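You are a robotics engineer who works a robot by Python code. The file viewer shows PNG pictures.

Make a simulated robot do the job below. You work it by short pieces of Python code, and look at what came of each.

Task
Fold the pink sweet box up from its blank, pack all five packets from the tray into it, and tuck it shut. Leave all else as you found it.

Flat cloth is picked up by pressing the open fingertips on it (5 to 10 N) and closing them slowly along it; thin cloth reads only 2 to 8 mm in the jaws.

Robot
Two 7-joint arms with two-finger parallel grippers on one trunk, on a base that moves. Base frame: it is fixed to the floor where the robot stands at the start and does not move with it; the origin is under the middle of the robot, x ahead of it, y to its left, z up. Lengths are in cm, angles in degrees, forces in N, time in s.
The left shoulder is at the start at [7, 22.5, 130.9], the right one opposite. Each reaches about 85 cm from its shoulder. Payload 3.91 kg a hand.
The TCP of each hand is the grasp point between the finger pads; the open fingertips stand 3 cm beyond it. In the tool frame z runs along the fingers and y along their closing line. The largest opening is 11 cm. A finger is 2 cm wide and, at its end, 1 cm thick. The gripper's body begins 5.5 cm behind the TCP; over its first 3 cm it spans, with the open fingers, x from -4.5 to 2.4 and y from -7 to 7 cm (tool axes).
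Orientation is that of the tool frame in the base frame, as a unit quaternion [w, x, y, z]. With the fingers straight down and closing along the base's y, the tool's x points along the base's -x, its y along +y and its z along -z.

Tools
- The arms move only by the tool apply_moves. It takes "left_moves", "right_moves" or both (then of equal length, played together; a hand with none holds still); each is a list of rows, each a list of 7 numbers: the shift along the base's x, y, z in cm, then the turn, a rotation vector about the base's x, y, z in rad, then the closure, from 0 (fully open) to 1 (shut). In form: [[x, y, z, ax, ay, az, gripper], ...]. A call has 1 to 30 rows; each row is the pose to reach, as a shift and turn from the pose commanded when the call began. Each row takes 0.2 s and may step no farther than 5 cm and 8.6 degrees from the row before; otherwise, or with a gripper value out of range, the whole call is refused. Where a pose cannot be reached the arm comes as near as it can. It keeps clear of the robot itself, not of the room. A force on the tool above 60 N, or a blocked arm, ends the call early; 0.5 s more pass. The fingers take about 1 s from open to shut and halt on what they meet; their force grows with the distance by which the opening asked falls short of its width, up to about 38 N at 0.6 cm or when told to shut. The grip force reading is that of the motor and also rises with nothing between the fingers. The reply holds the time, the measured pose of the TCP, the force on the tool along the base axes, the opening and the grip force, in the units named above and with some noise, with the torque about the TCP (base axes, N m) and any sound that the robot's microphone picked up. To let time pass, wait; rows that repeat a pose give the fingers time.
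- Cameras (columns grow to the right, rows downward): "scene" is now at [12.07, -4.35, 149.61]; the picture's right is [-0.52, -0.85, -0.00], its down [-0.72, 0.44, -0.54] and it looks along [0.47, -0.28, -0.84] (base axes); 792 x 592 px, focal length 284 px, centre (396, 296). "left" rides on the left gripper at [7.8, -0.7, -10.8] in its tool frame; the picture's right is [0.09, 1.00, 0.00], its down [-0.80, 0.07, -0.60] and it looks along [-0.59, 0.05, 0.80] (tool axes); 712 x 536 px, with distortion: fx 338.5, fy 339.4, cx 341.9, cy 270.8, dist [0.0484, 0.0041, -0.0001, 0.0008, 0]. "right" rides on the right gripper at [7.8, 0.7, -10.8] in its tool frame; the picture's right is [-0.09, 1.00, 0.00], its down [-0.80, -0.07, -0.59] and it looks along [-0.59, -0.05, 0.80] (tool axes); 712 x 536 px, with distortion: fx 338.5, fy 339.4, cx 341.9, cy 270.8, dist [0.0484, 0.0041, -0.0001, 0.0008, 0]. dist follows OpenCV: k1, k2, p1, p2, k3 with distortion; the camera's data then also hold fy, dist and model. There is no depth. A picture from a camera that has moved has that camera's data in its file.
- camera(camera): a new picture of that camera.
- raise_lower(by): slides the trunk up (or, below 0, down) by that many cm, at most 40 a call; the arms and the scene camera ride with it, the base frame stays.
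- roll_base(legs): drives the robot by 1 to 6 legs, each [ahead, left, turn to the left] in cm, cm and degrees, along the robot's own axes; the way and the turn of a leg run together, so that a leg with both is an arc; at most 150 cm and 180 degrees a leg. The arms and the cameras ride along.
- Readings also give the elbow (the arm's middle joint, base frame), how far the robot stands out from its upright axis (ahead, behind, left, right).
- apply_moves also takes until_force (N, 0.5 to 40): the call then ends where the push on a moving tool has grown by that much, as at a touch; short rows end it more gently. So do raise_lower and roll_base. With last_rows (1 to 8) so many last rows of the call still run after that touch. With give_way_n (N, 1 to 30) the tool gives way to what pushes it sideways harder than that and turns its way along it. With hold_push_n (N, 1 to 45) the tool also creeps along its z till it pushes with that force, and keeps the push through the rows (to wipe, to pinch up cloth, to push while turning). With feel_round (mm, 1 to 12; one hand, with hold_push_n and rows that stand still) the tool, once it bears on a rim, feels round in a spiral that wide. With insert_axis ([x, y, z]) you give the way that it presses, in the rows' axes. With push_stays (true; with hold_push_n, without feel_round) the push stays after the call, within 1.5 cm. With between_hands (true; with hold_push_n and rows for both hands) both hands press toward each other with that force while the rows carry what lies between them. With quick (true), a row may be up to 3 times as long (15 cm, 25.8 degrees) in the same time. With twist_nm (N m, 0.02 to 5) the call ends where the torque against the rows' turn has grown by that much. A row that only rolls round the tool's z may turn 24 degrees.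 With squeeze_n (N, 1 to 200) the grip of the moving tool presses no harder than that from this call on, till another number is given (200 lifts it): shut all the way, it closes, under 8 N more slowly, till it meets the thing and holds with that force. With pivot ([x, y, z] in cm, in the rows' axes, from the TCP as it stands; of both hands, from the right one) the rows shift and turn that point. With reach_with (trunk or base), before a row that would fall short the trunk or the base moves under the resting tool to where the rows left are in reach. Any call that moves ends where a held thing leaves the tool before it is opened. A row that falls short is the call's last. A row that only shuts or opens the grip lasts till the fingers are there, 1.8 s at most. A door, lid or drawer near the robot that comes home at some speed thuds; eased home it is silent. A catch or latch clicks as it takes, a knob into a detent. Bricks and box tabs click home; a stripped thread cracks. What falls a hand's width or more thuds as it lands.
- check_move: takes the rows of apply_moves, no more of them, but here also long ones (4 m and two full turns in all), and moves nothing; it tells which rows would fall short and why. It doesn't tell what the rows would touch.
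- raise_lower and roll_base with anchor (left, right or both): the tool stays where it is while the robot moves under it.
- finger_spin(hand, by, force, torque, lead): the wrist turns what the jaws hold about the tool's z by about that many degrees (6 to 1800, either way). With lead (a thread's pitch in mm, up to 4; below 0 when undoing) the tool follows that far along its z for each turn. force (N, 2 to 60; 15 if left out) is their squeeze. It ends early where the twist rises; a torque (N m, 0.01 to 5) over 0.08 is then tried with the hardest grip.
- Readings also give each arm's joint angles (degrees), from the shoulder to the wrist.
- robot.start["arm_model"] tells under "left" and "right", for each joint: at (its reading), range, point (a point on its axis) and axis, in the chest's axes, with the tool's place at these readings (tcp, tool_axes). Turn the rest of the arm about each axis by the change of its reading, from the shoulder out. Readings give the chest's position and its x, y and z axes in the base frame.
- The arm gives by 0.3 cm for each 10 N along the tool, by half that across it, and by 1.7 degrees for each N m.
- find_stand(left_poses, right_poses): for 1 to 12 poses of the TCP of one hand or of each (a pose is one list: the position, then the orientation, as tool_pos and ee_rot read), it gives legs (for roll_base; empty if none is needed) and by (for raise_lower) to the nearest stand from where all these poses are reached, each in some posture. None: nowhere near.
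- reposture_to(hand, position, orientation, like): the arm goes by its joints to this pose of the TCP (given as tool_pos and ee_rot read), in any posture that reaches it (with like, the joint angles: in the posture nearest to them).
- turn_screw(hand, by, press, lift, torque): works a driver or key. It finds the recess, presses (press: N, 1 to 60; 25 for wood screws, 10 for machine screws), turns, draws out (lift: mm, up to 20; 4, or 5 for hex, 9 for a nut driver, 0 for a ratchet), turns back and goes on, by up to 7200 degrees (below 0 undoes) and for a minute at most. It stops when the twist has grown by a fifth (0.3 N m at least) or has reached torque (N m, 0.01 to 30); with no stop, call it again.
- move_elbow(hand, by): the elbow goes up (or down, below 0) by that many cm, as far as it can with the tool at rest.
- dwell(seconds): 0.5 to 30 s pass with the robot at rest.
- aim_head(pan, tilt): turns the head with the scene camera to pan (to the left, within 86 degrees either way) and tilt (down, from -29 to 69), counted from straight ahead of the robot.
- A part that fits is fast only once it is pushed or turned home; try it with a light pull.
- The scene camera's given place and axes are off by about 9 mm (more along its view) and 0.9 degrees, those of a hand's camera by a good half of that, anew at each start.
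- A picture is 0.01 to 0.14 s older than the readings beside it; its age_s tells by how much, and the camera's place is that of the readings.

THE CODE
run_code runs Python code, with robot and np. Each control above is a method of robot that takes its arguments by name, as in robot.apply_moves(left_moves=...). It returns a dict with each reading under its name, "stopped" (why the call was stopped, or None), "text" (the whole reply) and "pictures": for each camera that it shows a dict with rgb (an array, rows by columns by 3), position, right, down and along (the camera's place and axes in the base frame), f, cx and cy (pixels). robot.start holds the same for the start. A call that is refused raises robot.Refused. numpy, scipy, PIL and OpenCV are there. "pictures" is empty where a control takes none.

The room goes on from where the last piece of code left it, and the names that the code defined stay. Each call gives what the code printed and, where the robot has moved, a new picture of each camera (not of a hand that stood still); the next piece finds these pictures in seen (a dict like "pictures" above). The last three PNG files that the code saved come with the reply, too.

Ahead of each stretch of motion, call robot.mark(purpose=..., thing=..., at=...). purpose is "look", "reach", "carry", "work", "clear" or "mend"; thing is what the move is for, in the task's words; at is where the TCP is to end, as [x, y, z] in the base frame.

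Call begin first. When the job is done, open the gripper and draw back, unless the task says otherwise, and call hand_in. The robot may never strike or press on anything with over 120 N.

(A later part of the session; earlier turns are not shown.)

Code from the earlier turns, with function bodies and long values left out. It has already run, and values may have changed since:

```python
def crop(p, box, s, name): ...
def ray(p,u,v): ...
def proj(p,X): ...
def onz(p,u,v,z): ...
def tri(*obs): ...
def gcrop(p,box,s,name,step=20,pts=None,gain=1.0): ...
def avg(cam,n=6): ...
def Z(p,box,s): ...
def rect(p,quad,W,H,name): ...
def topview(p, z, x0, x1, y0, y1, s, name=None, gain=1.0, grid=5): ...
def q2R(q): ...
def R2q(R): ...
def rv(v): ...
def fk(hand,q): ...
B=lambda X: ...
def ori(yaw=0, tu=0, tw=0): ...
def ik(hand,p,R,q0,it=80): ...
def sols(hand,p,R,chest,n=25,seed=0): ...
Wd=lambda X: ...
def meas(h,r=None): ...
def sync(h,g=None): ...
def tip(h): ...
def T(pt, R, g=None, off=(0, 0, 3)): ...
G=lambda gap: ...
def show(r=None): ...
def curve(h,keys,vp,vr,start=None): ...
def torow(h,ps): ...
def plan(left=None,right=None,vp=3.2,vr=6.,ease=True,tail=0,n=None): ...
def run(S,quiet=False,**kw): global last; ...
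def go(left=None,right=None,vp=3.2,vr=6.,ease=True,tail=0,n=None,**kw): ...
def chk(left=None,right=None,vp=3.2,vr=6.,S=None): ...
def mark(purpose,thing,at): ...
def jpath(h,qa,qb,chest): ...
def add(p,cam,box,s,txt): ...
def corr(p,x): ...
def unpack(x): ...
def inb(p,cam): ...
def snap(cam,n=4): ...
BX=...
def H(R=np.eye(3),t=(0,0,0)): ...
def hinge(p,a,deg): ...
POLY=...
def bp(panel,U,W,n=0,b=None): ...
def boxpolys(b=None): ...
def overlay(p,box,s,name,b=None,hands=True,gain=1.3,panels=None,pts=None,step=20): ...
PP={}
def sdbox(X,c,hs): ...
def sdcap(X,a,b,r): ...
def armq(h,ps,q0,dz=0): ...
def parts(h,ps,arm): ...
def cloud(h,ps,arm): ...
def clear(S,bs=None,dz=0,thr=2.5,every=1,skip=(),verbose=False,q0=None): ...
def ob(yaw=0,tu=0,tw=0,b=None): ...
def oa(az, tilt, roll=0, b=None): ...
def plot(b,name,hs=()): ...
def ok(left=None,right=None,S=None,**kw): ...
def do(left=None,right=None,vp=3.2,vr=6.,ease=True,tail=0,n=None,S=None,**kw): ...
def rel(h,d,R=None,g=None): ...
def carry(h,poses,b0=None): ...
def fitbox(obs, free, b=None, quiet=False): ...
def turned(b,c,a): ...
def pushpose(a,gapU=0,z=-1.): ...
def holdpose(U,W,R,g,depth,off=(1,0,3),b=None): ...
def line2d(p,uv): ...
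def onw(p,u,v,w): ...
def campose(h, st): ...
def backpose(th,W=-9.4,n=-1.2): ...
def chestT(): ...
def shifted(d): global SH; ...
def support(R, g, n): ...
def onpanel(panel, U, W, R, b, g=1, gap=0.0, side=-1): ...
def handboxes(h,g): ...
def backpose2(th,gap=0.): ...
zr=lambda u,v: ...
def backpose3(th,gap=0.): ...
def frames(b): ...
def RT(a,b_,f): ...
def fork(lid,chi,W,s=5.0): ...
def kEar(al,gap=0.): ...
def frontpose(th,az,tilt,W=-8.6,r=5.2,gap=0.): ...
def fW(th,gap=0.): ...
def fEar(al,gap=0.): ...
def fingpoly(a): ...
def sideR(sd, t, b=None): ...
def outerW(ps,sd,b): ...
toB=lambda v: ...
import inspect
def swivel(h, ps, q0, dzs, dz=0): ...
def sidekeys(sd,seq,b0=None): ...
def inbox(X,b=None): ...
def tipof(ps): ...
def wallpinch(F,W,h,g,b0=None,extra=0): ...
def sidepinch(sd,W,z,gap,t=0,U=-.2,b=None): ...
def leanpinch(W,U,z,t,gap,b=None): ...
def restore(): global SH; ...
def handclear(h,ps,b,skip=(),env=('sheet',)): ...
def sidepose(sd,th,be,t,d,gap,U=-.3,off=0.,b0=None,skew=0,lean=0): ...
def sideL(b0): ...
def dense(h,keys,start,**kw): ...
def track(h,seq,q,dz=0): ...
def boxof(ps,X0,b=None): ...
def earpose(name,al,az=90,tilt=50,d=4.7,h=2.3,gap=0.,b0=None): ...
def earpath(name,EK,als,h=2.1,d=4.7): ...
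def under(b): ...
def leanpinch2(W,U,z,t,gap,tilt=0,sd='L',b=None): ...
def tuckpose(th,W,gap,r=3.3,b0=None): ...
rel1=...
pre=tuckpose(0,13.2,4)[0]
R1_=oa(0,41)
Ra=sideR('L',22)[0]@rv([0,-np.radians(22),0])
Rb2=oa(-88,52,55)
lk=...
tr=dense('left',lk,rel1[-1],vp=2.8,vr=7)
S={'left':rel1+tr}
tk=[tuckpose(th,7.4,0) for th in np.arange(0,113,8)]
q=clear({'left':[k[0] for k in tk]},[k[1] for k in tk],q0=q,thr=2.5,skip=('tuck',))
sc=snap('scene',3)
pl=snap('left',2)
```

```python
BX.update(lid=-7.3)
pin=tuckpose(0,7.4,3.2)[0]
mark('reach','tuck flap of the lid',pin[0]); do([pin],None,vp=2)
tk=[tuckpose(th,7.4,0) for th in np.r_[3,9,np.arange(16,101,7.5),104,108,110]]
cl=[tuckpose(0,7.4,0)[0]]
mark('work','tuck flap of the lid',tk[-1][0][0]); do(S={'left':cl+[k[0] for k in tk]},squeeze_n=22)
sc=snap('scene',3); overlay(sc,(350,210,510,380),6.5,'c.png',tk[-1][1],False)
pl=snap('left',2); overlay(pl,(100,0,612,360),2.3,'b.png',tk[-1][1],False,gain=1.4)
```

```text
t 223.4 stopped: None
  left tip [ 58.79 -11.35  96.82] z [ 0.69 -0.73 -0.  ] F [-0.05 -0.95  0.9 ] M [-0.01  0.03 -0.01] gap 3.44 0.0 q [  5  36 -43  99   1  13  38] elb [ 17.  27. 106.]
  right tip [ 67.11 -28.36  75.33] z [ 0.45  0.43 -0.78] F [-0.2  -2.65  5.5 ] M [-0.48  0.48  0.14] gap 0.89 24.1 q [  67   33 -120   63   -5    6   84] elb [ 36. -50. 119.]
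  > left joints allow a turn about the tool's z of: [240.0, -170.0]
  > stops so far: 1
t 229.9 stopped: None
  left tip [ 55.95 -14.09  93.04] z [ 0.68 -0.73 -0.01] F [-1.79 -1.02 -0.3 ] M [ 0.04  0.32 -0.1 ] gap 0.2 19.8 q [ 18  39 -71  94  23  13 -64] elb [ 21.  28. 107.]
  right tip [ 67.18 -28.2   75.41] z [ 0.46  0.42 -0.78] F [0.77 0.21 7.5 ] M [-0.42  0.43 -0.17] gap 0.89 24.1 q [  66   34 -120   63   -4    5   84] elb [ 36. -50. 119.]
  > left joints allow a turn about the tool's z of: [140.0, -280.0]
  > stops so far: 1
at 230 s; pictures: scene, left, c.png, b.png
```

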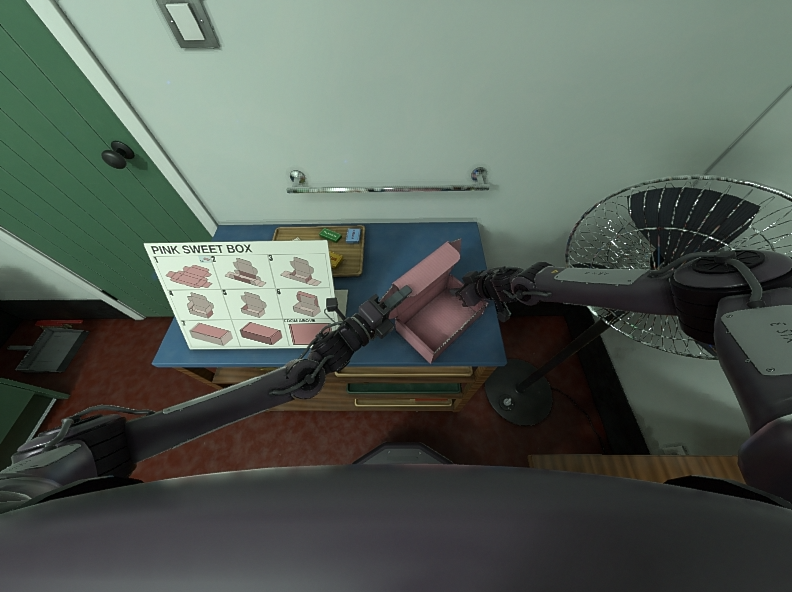

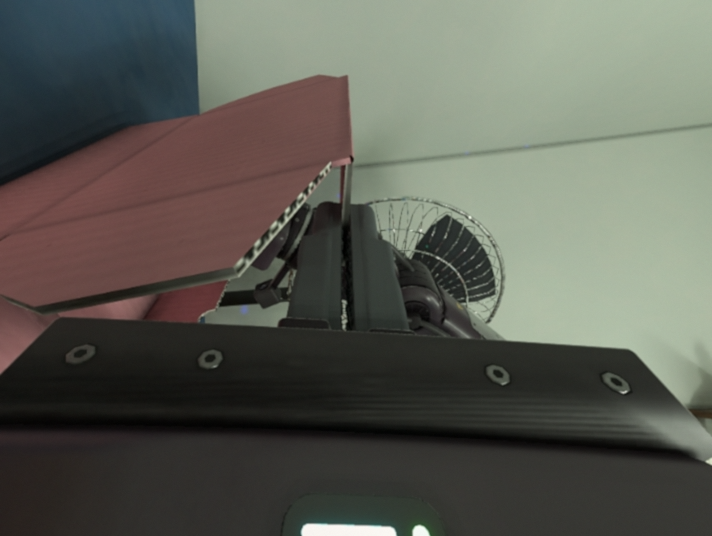

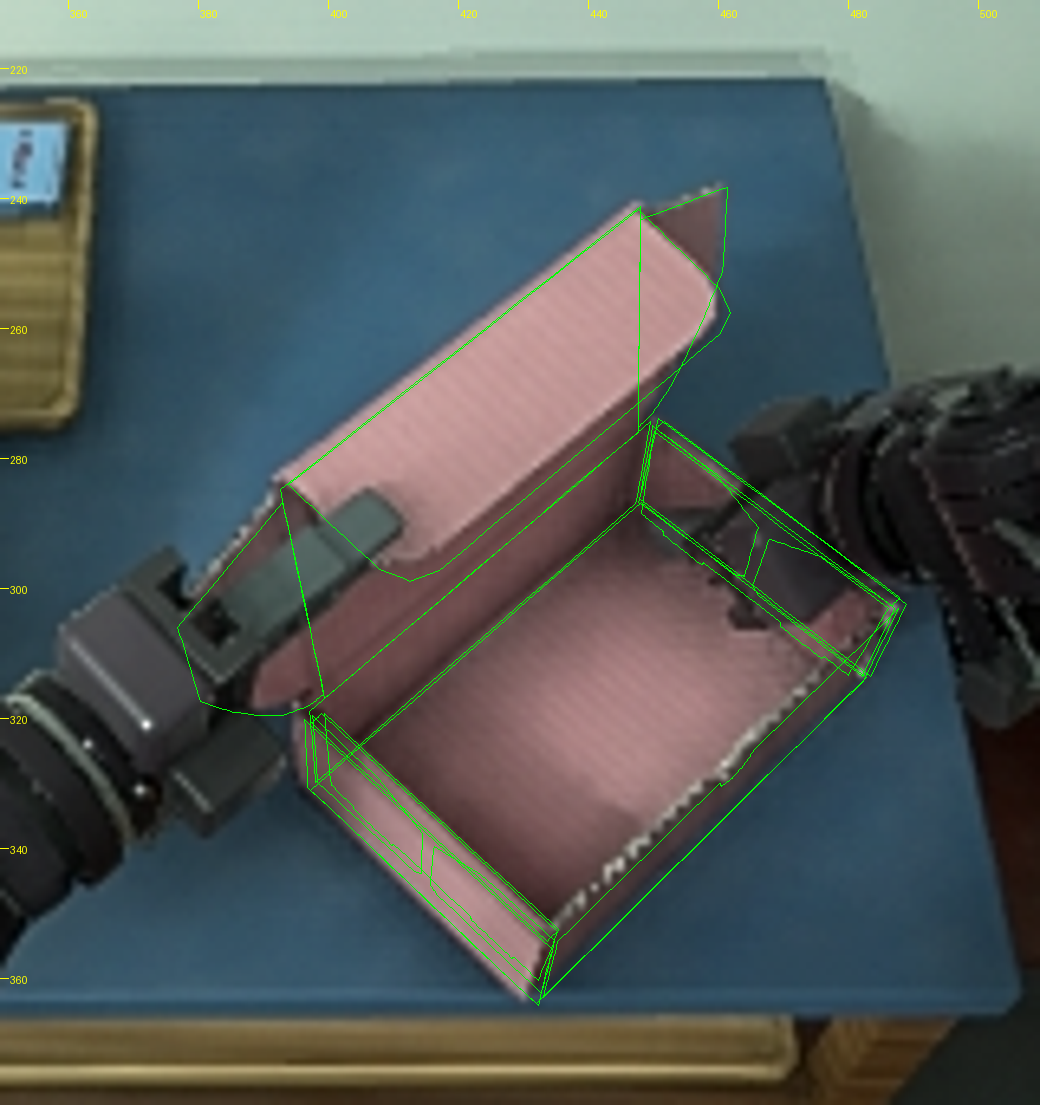

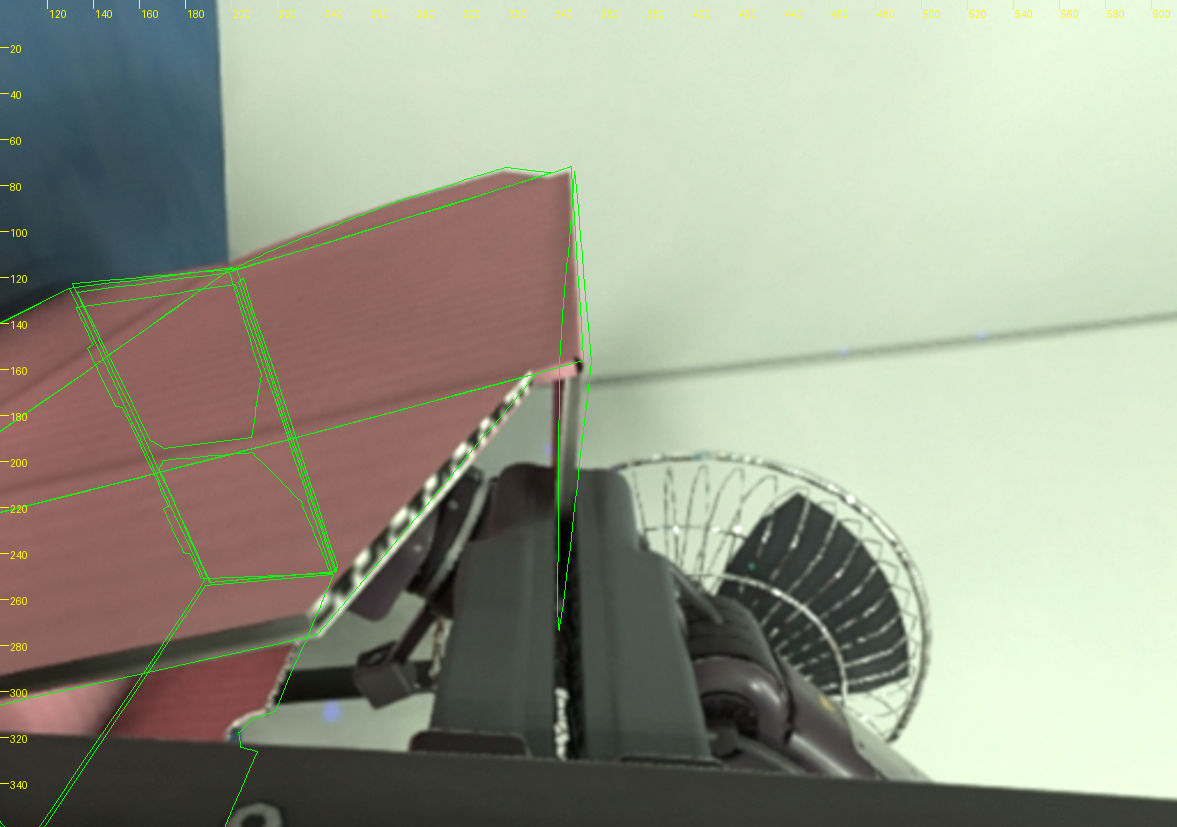

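```python
POLY['tuck']=np.array(POLY['tuck'],float); 
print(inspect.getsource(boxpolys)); print(type(PP['tuck']),PP['tuck'].shape)
def flappose(sd,Wt,a,gap,s=5.6,el=15,b0=None):
    # front finger's pad plane at n=a before the lid, tips at |W|=Wt
    b=b0 or BX; sg=1 if sd=='L' else -1; M=frames(b)['lid']; e=np.radians(el)
    z=-sg*M[:3,1]*np.cos(e)-M[:3,0]*np.sin(e); x=sg*M[:3,1]*np.sin(e)-M[:3,0]*np.cos(e); R=np.c_[x,np.cross(z,x),z]
    return T((M@[13+s,sg*Wt,a-gap/2,1])[:3],R,G(gap))
bk=[tuckpose(th,7.4,g)[0] for th,g in((103,0),(95,0),(87,0),(79,0),(71,1.2),(63,2.4),(56,3.6))]
f0=flappose('L',12.7,-2.3,3.8); fpre=flappose('L',17.5,-2.5,3.8)
keys=[tuckpose(50,11.5,3.8)[0],(tuckpose(30,17.5,3.8)[0][0]+[0,0,-3],RT(bk[-1][1],f0[1],.5),G(3.8)),fpre,f0]
tr=dense('left',keys,bk[-1],vp=2.4,vr=7)
b=dict(BX,tuck=52)
q=clear({'left':tr},b,thr=2.5,skip=()); print(len(bk+tr),ok(S={'left':bk+tr}))
ph=[flappose('L',12.7,a,3.8) for a in(0,2.8)]+[flappose('L',W,2.8,3.8) for W in(10,7,5.4)]
clear({'left':ph},b,q0=q,thr=3,skip=('dL',))
```

```text
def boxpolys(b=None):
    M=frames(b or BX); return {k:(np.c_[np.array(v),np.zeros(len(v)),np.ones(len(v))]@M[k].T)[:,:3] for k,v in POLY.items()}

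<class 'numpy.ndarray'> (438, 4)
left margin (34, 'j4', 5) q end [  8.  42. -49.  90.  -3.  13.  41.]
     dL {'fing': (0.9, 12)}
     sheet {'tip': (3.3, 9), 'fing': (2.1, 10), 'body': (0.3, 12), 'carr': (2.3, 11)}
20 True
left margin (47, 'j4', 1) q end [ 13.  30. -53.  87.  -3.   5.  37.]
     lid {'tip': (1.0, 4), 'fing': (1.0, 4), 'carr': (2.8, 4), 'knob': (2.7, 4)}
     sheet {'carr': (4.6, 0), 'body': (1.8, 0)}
at 230 s; pictures: scene
```

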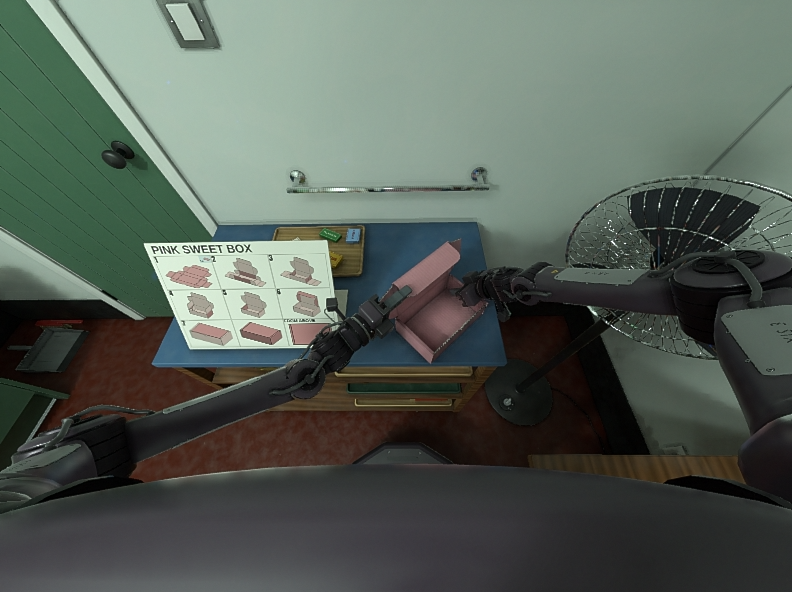

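```python
f0=flappose('L',12.7,-1.9,0,5.6,32)
keys=[tuckpose(50,11.3,3.6)[0],(flappose('L',12.6,-.6,0,15,20)[0],RT(bk[-1][1],f0[1],.6),G(1)),flappose('L',12.7,-2.1,0,12,32),f0]
tr=dense('left',keys,bk[-1],vp=2.2,vr=7)
q=clear({'left':tr},b,thr=2.8,skip=()); print(len(bk+tr),ok(S={'left':bk+tr}))
ph=[flappose('L',12.7,a,g,5.6,e) for a,g,e in((-1,0,32),(1,1.8,28),(2.8,3.8,22))]
clear({'left':ph},b,q0=q,thr=3,skip=('dL',))
```

```text
left margin (31, 'j4', 8) q end [ 13.  44. -49. 100. -19.  -8.  47.]
     dL {'fing': (0.5, 15), 'tip': (0.9, 15)}
     sheet {'body': (2.5, 15)}
23 True
left margin (43, 'j4', 1) q end [  6.  42. -50. 100.  -6.  -1.  41.]
     sheet {'body': (3.3, 0)}
at 230 s; pictures: scene
```

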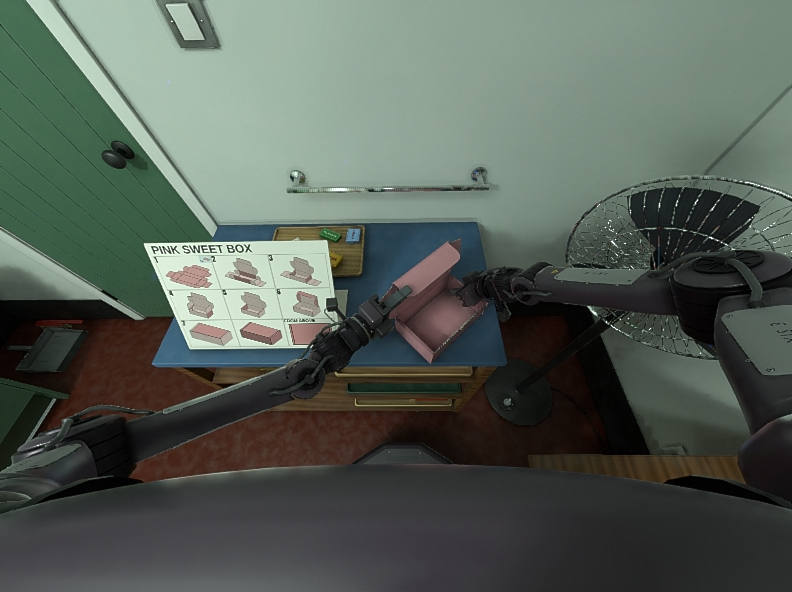

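```python
keys=[tuckpose(50,11.3,3.6)[0],(flappose('L',12.6,-.6,0,15.5,20)[0],RT(bk[-1][1],f0[1],.6),G(1)),flappose('L',12.7,-2.1,0,13,32)]
tr=dense('left',keys,bk[-1],vp=2.2,vr=7)
mark('reach','left dust flap of the lid',keys[-1][0]); do(S={'left':bk+tr})
BX.update(tuck=52)
sc=snap('scene',3); overlay(sc,(350,210,510,380),6.5,'c.png',BX,False)
pl=snap('left',2); overlay(pl,(100,0,612,360),2.3,'b.png',BX,False,gain=1.4)
```

```text
t 234.9 stopped: None
  left tip [56.35 -6.61 93.35] z [ 0.52 -0.67 -0.53] F [-0.29 -0.08 -0.1 ] M [-0.02 -0.03  0.04] gap 0.01 8.7 q [ 16  50 -44 110 -26 -12  57] elb [ 20.  32. 112.]
  right tip [ 67.13 -28.15  75.4 ] z [ 0.45  0.43 -0.78] F [ 0.75 -0.1   5.6 ] M [-0.37  0.47  0.02] gap 0.89 24.1 q [  66   33 -120   63   -4    5   84] elb [ 36. -50. 120.]
  > left joints allow a turn about the tool's z of: [250.0, -150.0]
  > stops so far: 1
at 235 s; pictures: scene, left, c.png, b.png
```

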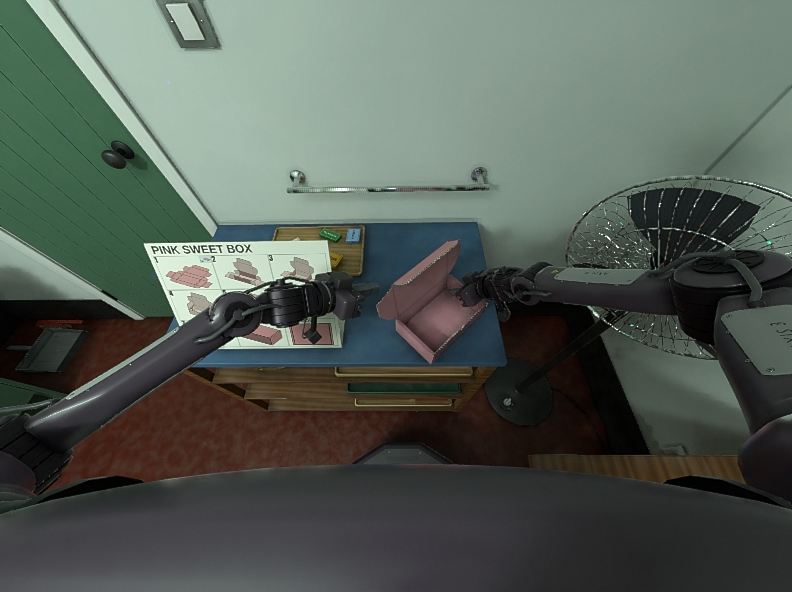

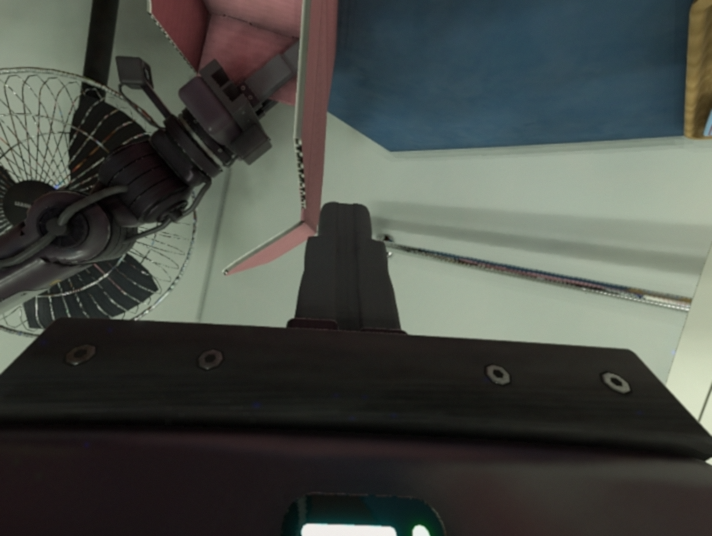

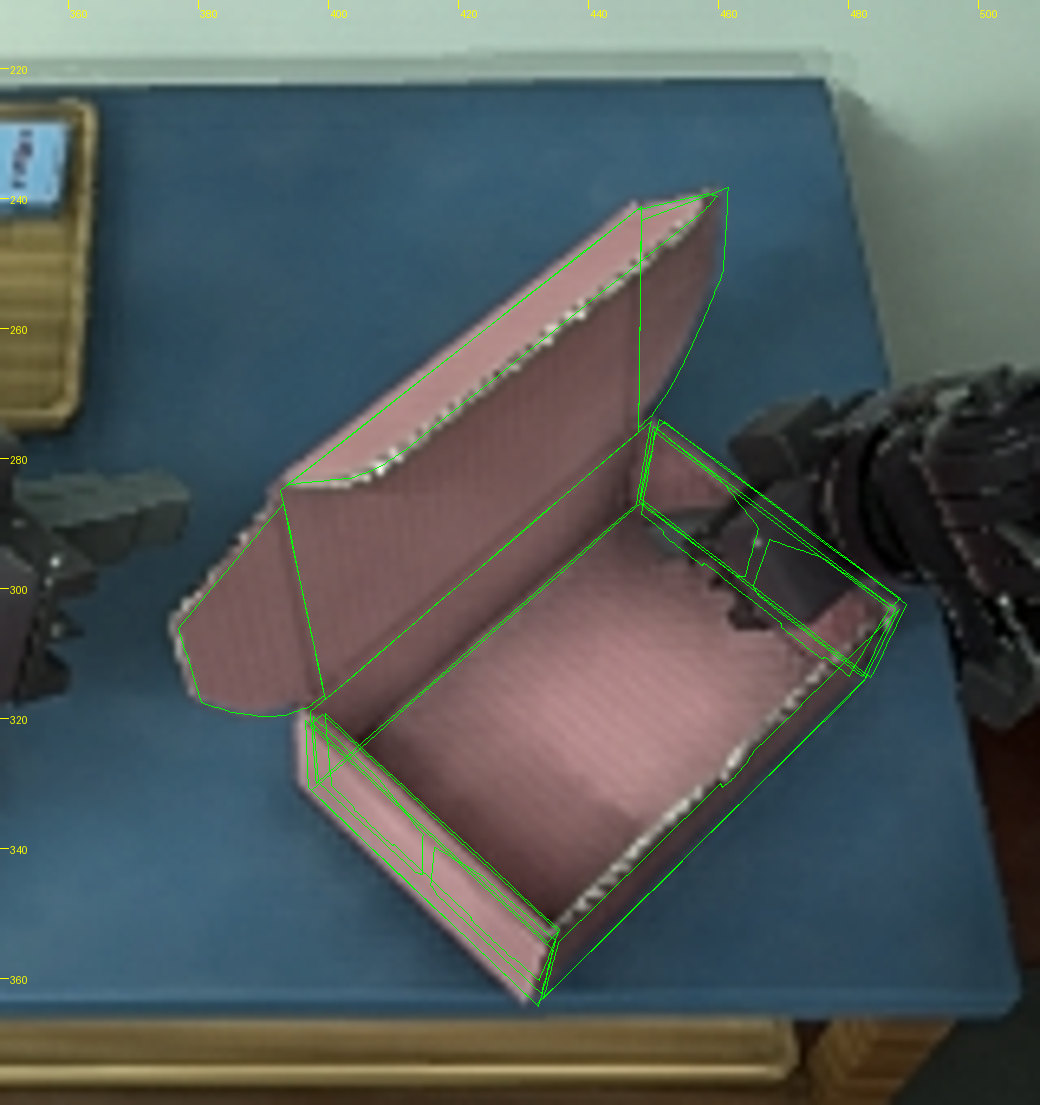

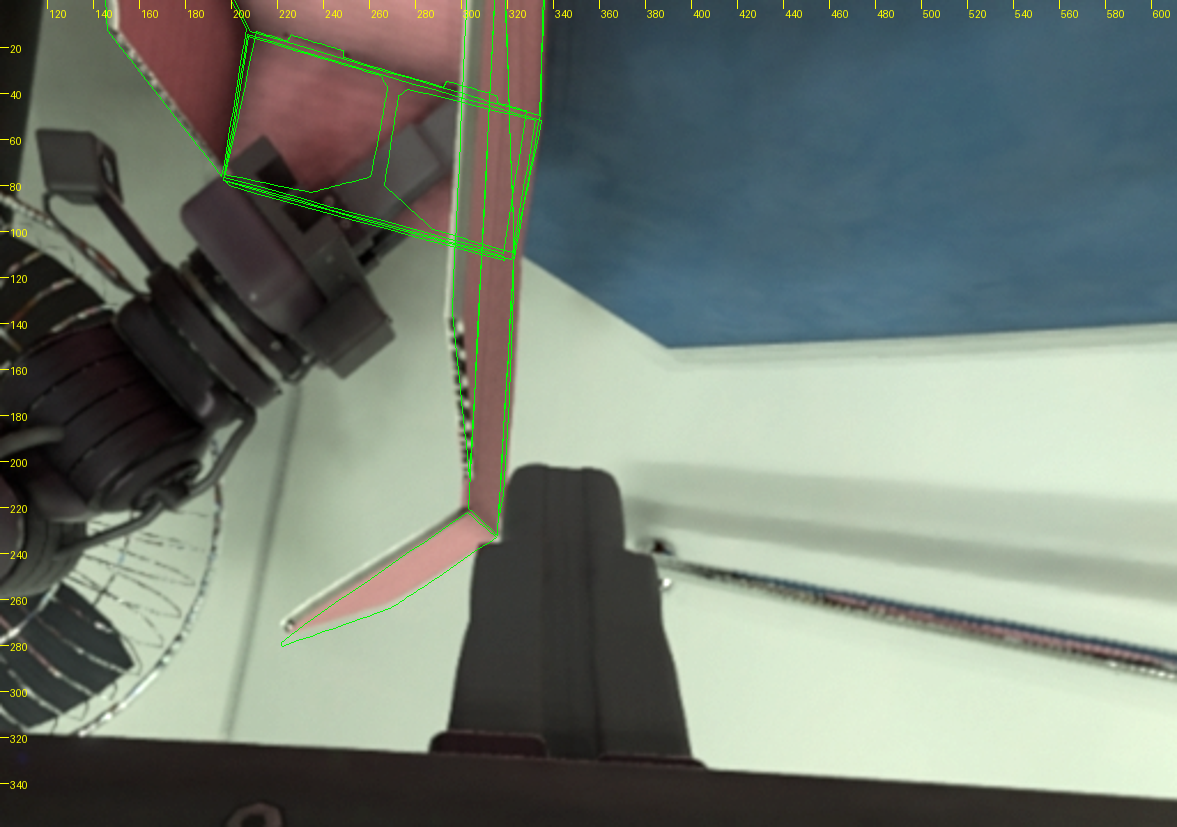

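```python
BX.update(tuck=53); BX.update(u=BX['u']-.17,w=BX['w']+.18)
keys=[flappose('L',12.6,-1.9,0,6.6,32),flappose('L',12.6,-1.0,0,5.6,31),flappose('L',12.6,1,1.8,5.6,27),flappose('L',12.4,2.8,3.8,5.6,22)]
S=plan(keys,None,vp=1.2,vr=4,tail=1); q=clear(S,thr=2.5,skip=('dL',))
mark('work','left dust flap of the lid',keys[-1][0]); do(S=S)
b=dict(BX,dL=50)
sc=snap('scene',3); overlay(sc,(350,210,510,380),6.5,'c.png',b,False)
pl=snap('left',2); overlay(pl,(100,0,612,360),2.3,'b.png',b,False,gain=1.4)
```

```text
left margin (36, 'j4', 0) q end [  6.  42. -50. 100.  -6.  -1.  41.]
     sheet {'body': (3.0, 5)}
t 237.5 stopped: None
  left tip [53.38 -9.37 86.61] z [ 0.6  -0.71 -0.37] F [ 1.33  3.07 -0.4 ] M [0.11 0.01 0.04] gap 3.76 0.1 q [  5  43 -49 101  -6   0  40] elb [ 16.  30. 108.]
  right tip [ 67.07 -27.99  75.44] z [ 0.45  0.44 -0.78] F [-1.38 -1.01  8.3 ] M [-0.02  0.44  0.49] gap 0.9 24.1 q [  66   34 -120   62   -4    7   83] elb [ 36. -50. 119.]
  > left joints allow a turn about the tool's z of: [250.0, -170.0]
  > stops so far: 1
at 237 s; pictures: scene, left, c.png, b.png
```

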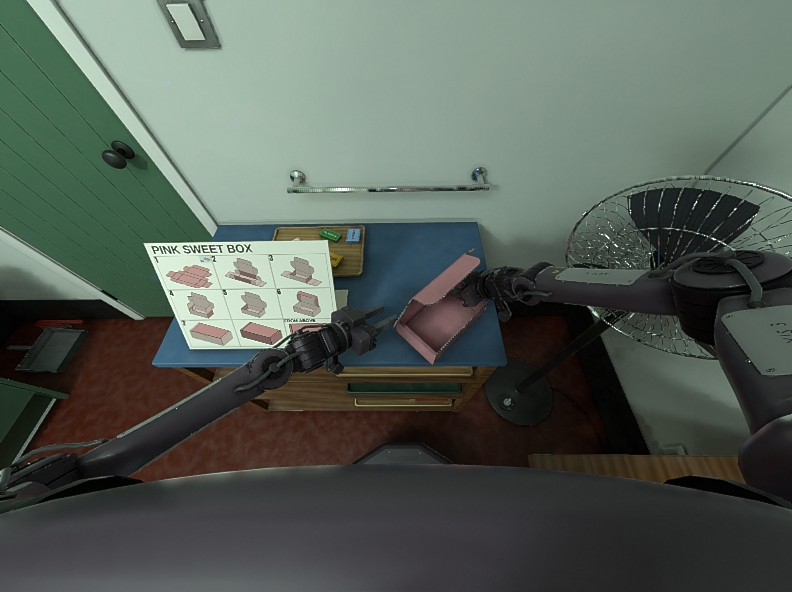

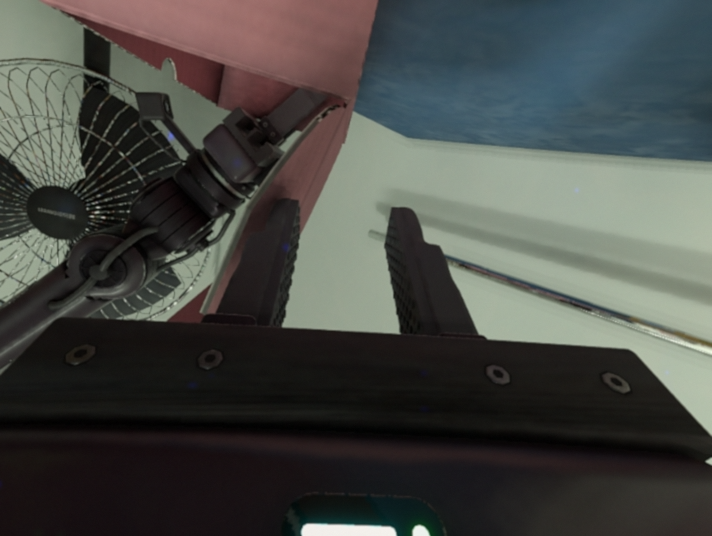

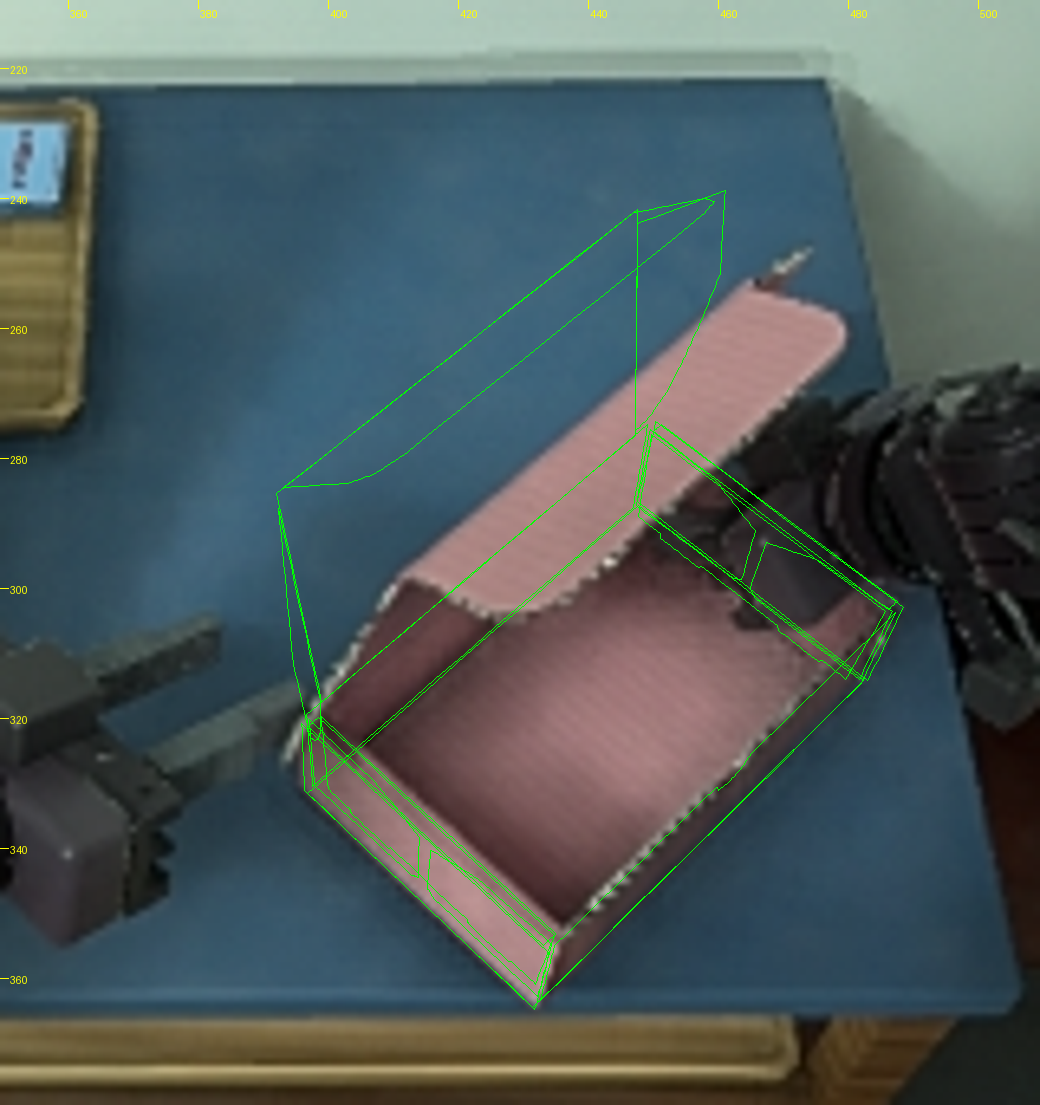

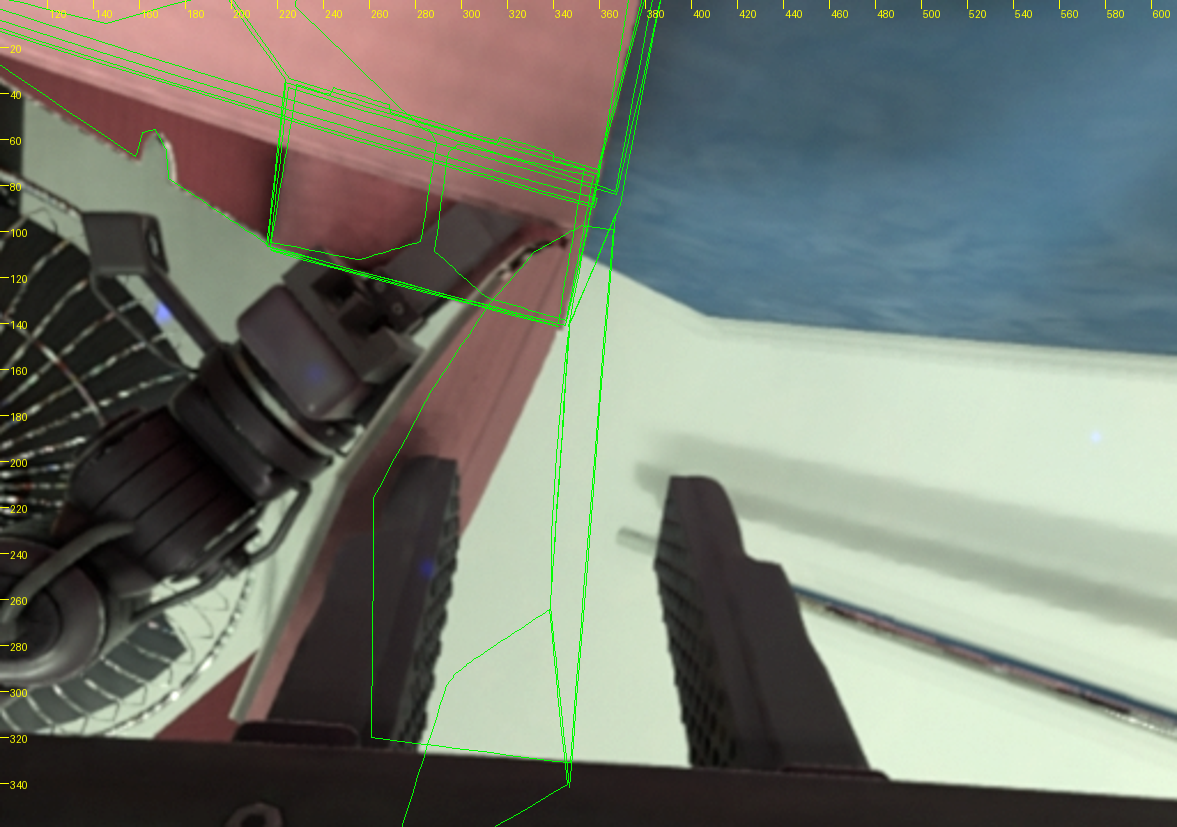

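```python
obs=[(sc,465,253,'lid',26,-9.7),(sc,411.8,298.6,'lid',26,9.7),(sc,474,248,'dR',23.4,-15.2),(pl,201,311,'dL',23.4,15.2),(pl,251,186,'dL',18.7,15.2),(sc,431.5,364,'base',-6.8,11),(sc,434.5,353.5,'F',-12.9,10.5),(sc,489,303,'oR',-6.8,-17.2)]
b=fitbox(obs,['u','w','yaw','lid','dL'],dict(BX,dL=30,lid=15))
overlay(sc,(350,210,510,380),6.5,'c.png',b,False)
overlay(pl,(100,0,612,360),2.3,'b.png',b,False,gain=1.4)
M=frames(b)['lid']; Mi=np.linalg.inv(M); p,R=meas('left')
for s_ in(1,-1):
    print([ (Mi@np.r_[p+R@[x,s_*(1.9+t),3],1])[:3].round(2)-[13,0,0] for x in(-.97,.97) for t in(0,1)])
```

```text
{'u': 56.51, 'w': -23.48, 'yaw': 44.03, 'lid': 16.07, 'dL': 17.64} res [ -1.    1.3  -2.7   2.8  -0.5   0.    0.4 -12.   -0.    0.4   1.2   2.2   1.4   2.3  -0.3   0.5]
[array([ 5.49, 11.94, -4.11]), array([ 5.1 , 11.93, -5.02]), array([ 3.84, 12.67, -3.4 ]), array([ 3.44, 12.66, -4.32])]
[array([ 6.98, 11.97, -0.61]), array([ 7.38, 11.98,  0.31]), array([ 5.33, 12.7 ,  0.09]), array([ 5.72, 12.71,  1.01])]
at 237 s; pictures: c.png, b.png
```

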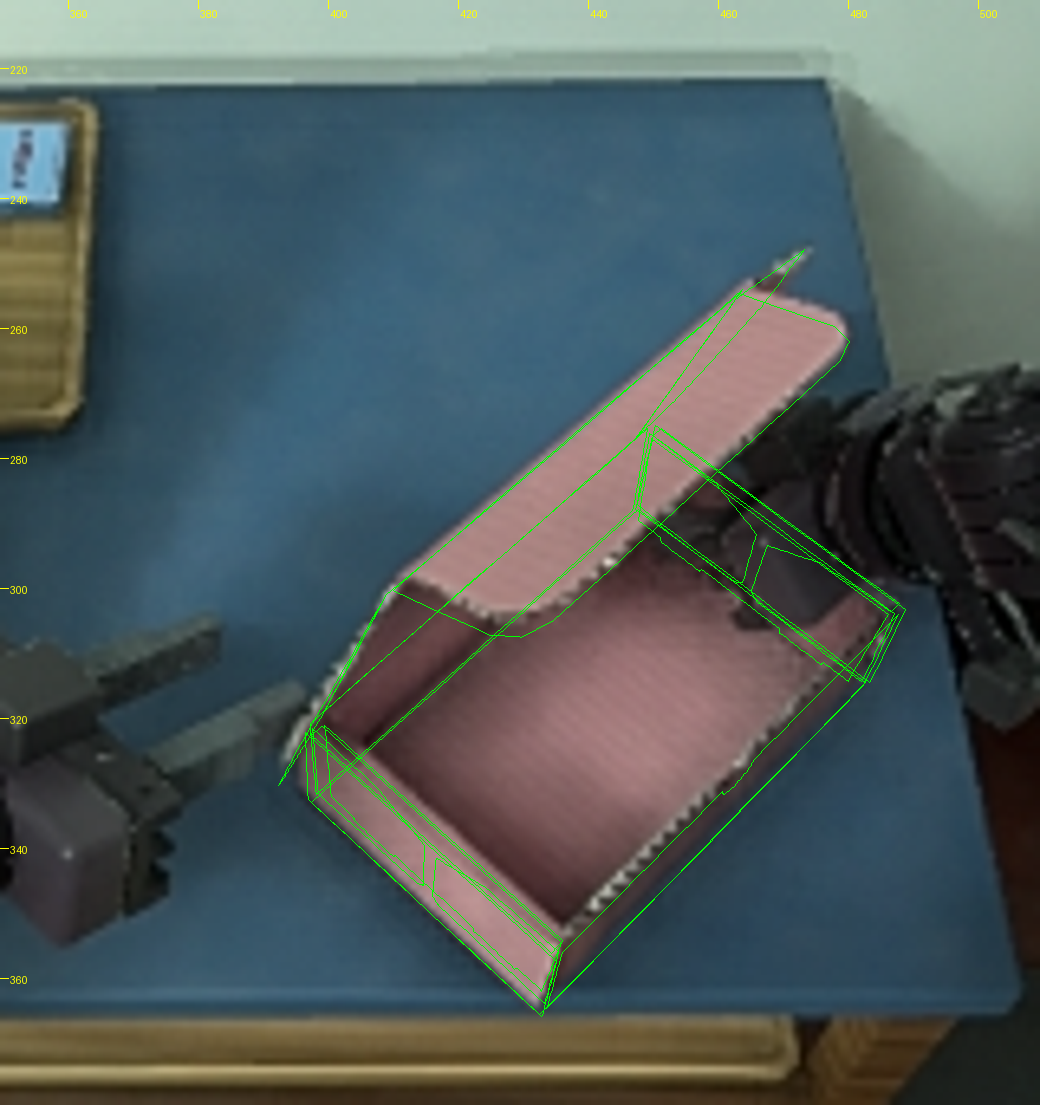

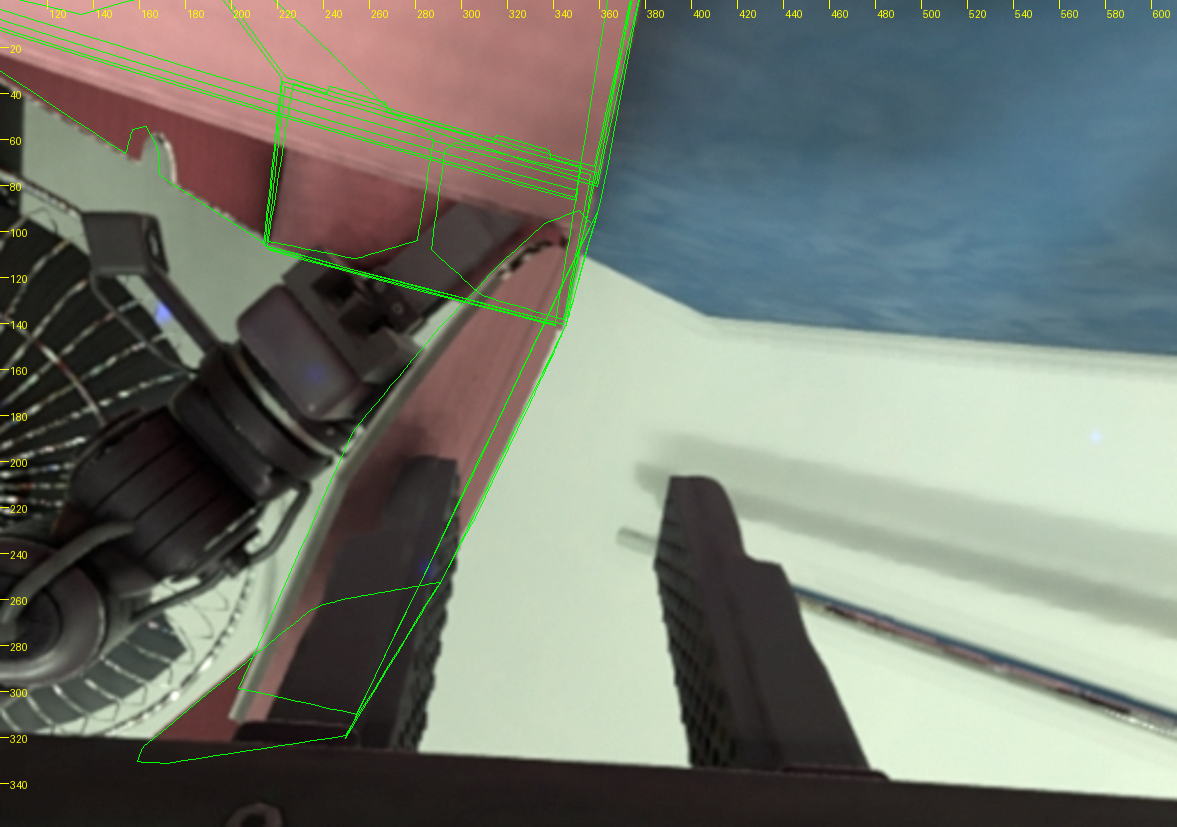

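```python
keys=[flappose('L',W,a,3.8,5.5,22) for W,a in((13.2,2.8),(13.7,3.0),(13.6,3.3),(13.0,3.45),(12.2,3.45),(11.3,3.3))]
S=plan(keys,None,vp=.5,vr=4,tail=1)
mark('work','left dust flap of the lid',keys[-1][0]); do(S=S)
b=dict(BX,dL=62,lid=0)
sc=snap('scene',3); overlay(sc,(350,210,510,380),6.5,'c.png',b,False)
pl=snap('left',2); overlay(pl,(100,0,612,360),2.3,'b.png',b,False,gain=1.4)
```

```text
t 239.7 stopped: None
  left tip [ 53.57 -10.78  86.38] z [ 0.59 -0.72 -0.37] F [-3.5   4.01  2.  ] M [-0.05 -0.   -0.11] gap 3.78 0.2 q [  6  41 -50 100  -6  -1  40] elb [ 16.  29. 107.]
  right tip [ 67.27 -28.18  75.32] z [ 0.45  0.42 -0.78] F [ 2.14 -2.1   5.6 ] M [-0.42  0.59 -0.15] gap 0.9 23.7 q [  66   33 -120   62   -5    5   84] elb [ 36. -50. 119.]
  > left joints allow a turn about the tool's z of: [250.0, -170.0]
  > stops so far: 1
at 240 s; pictures: scene, left, c.png, b.png
```

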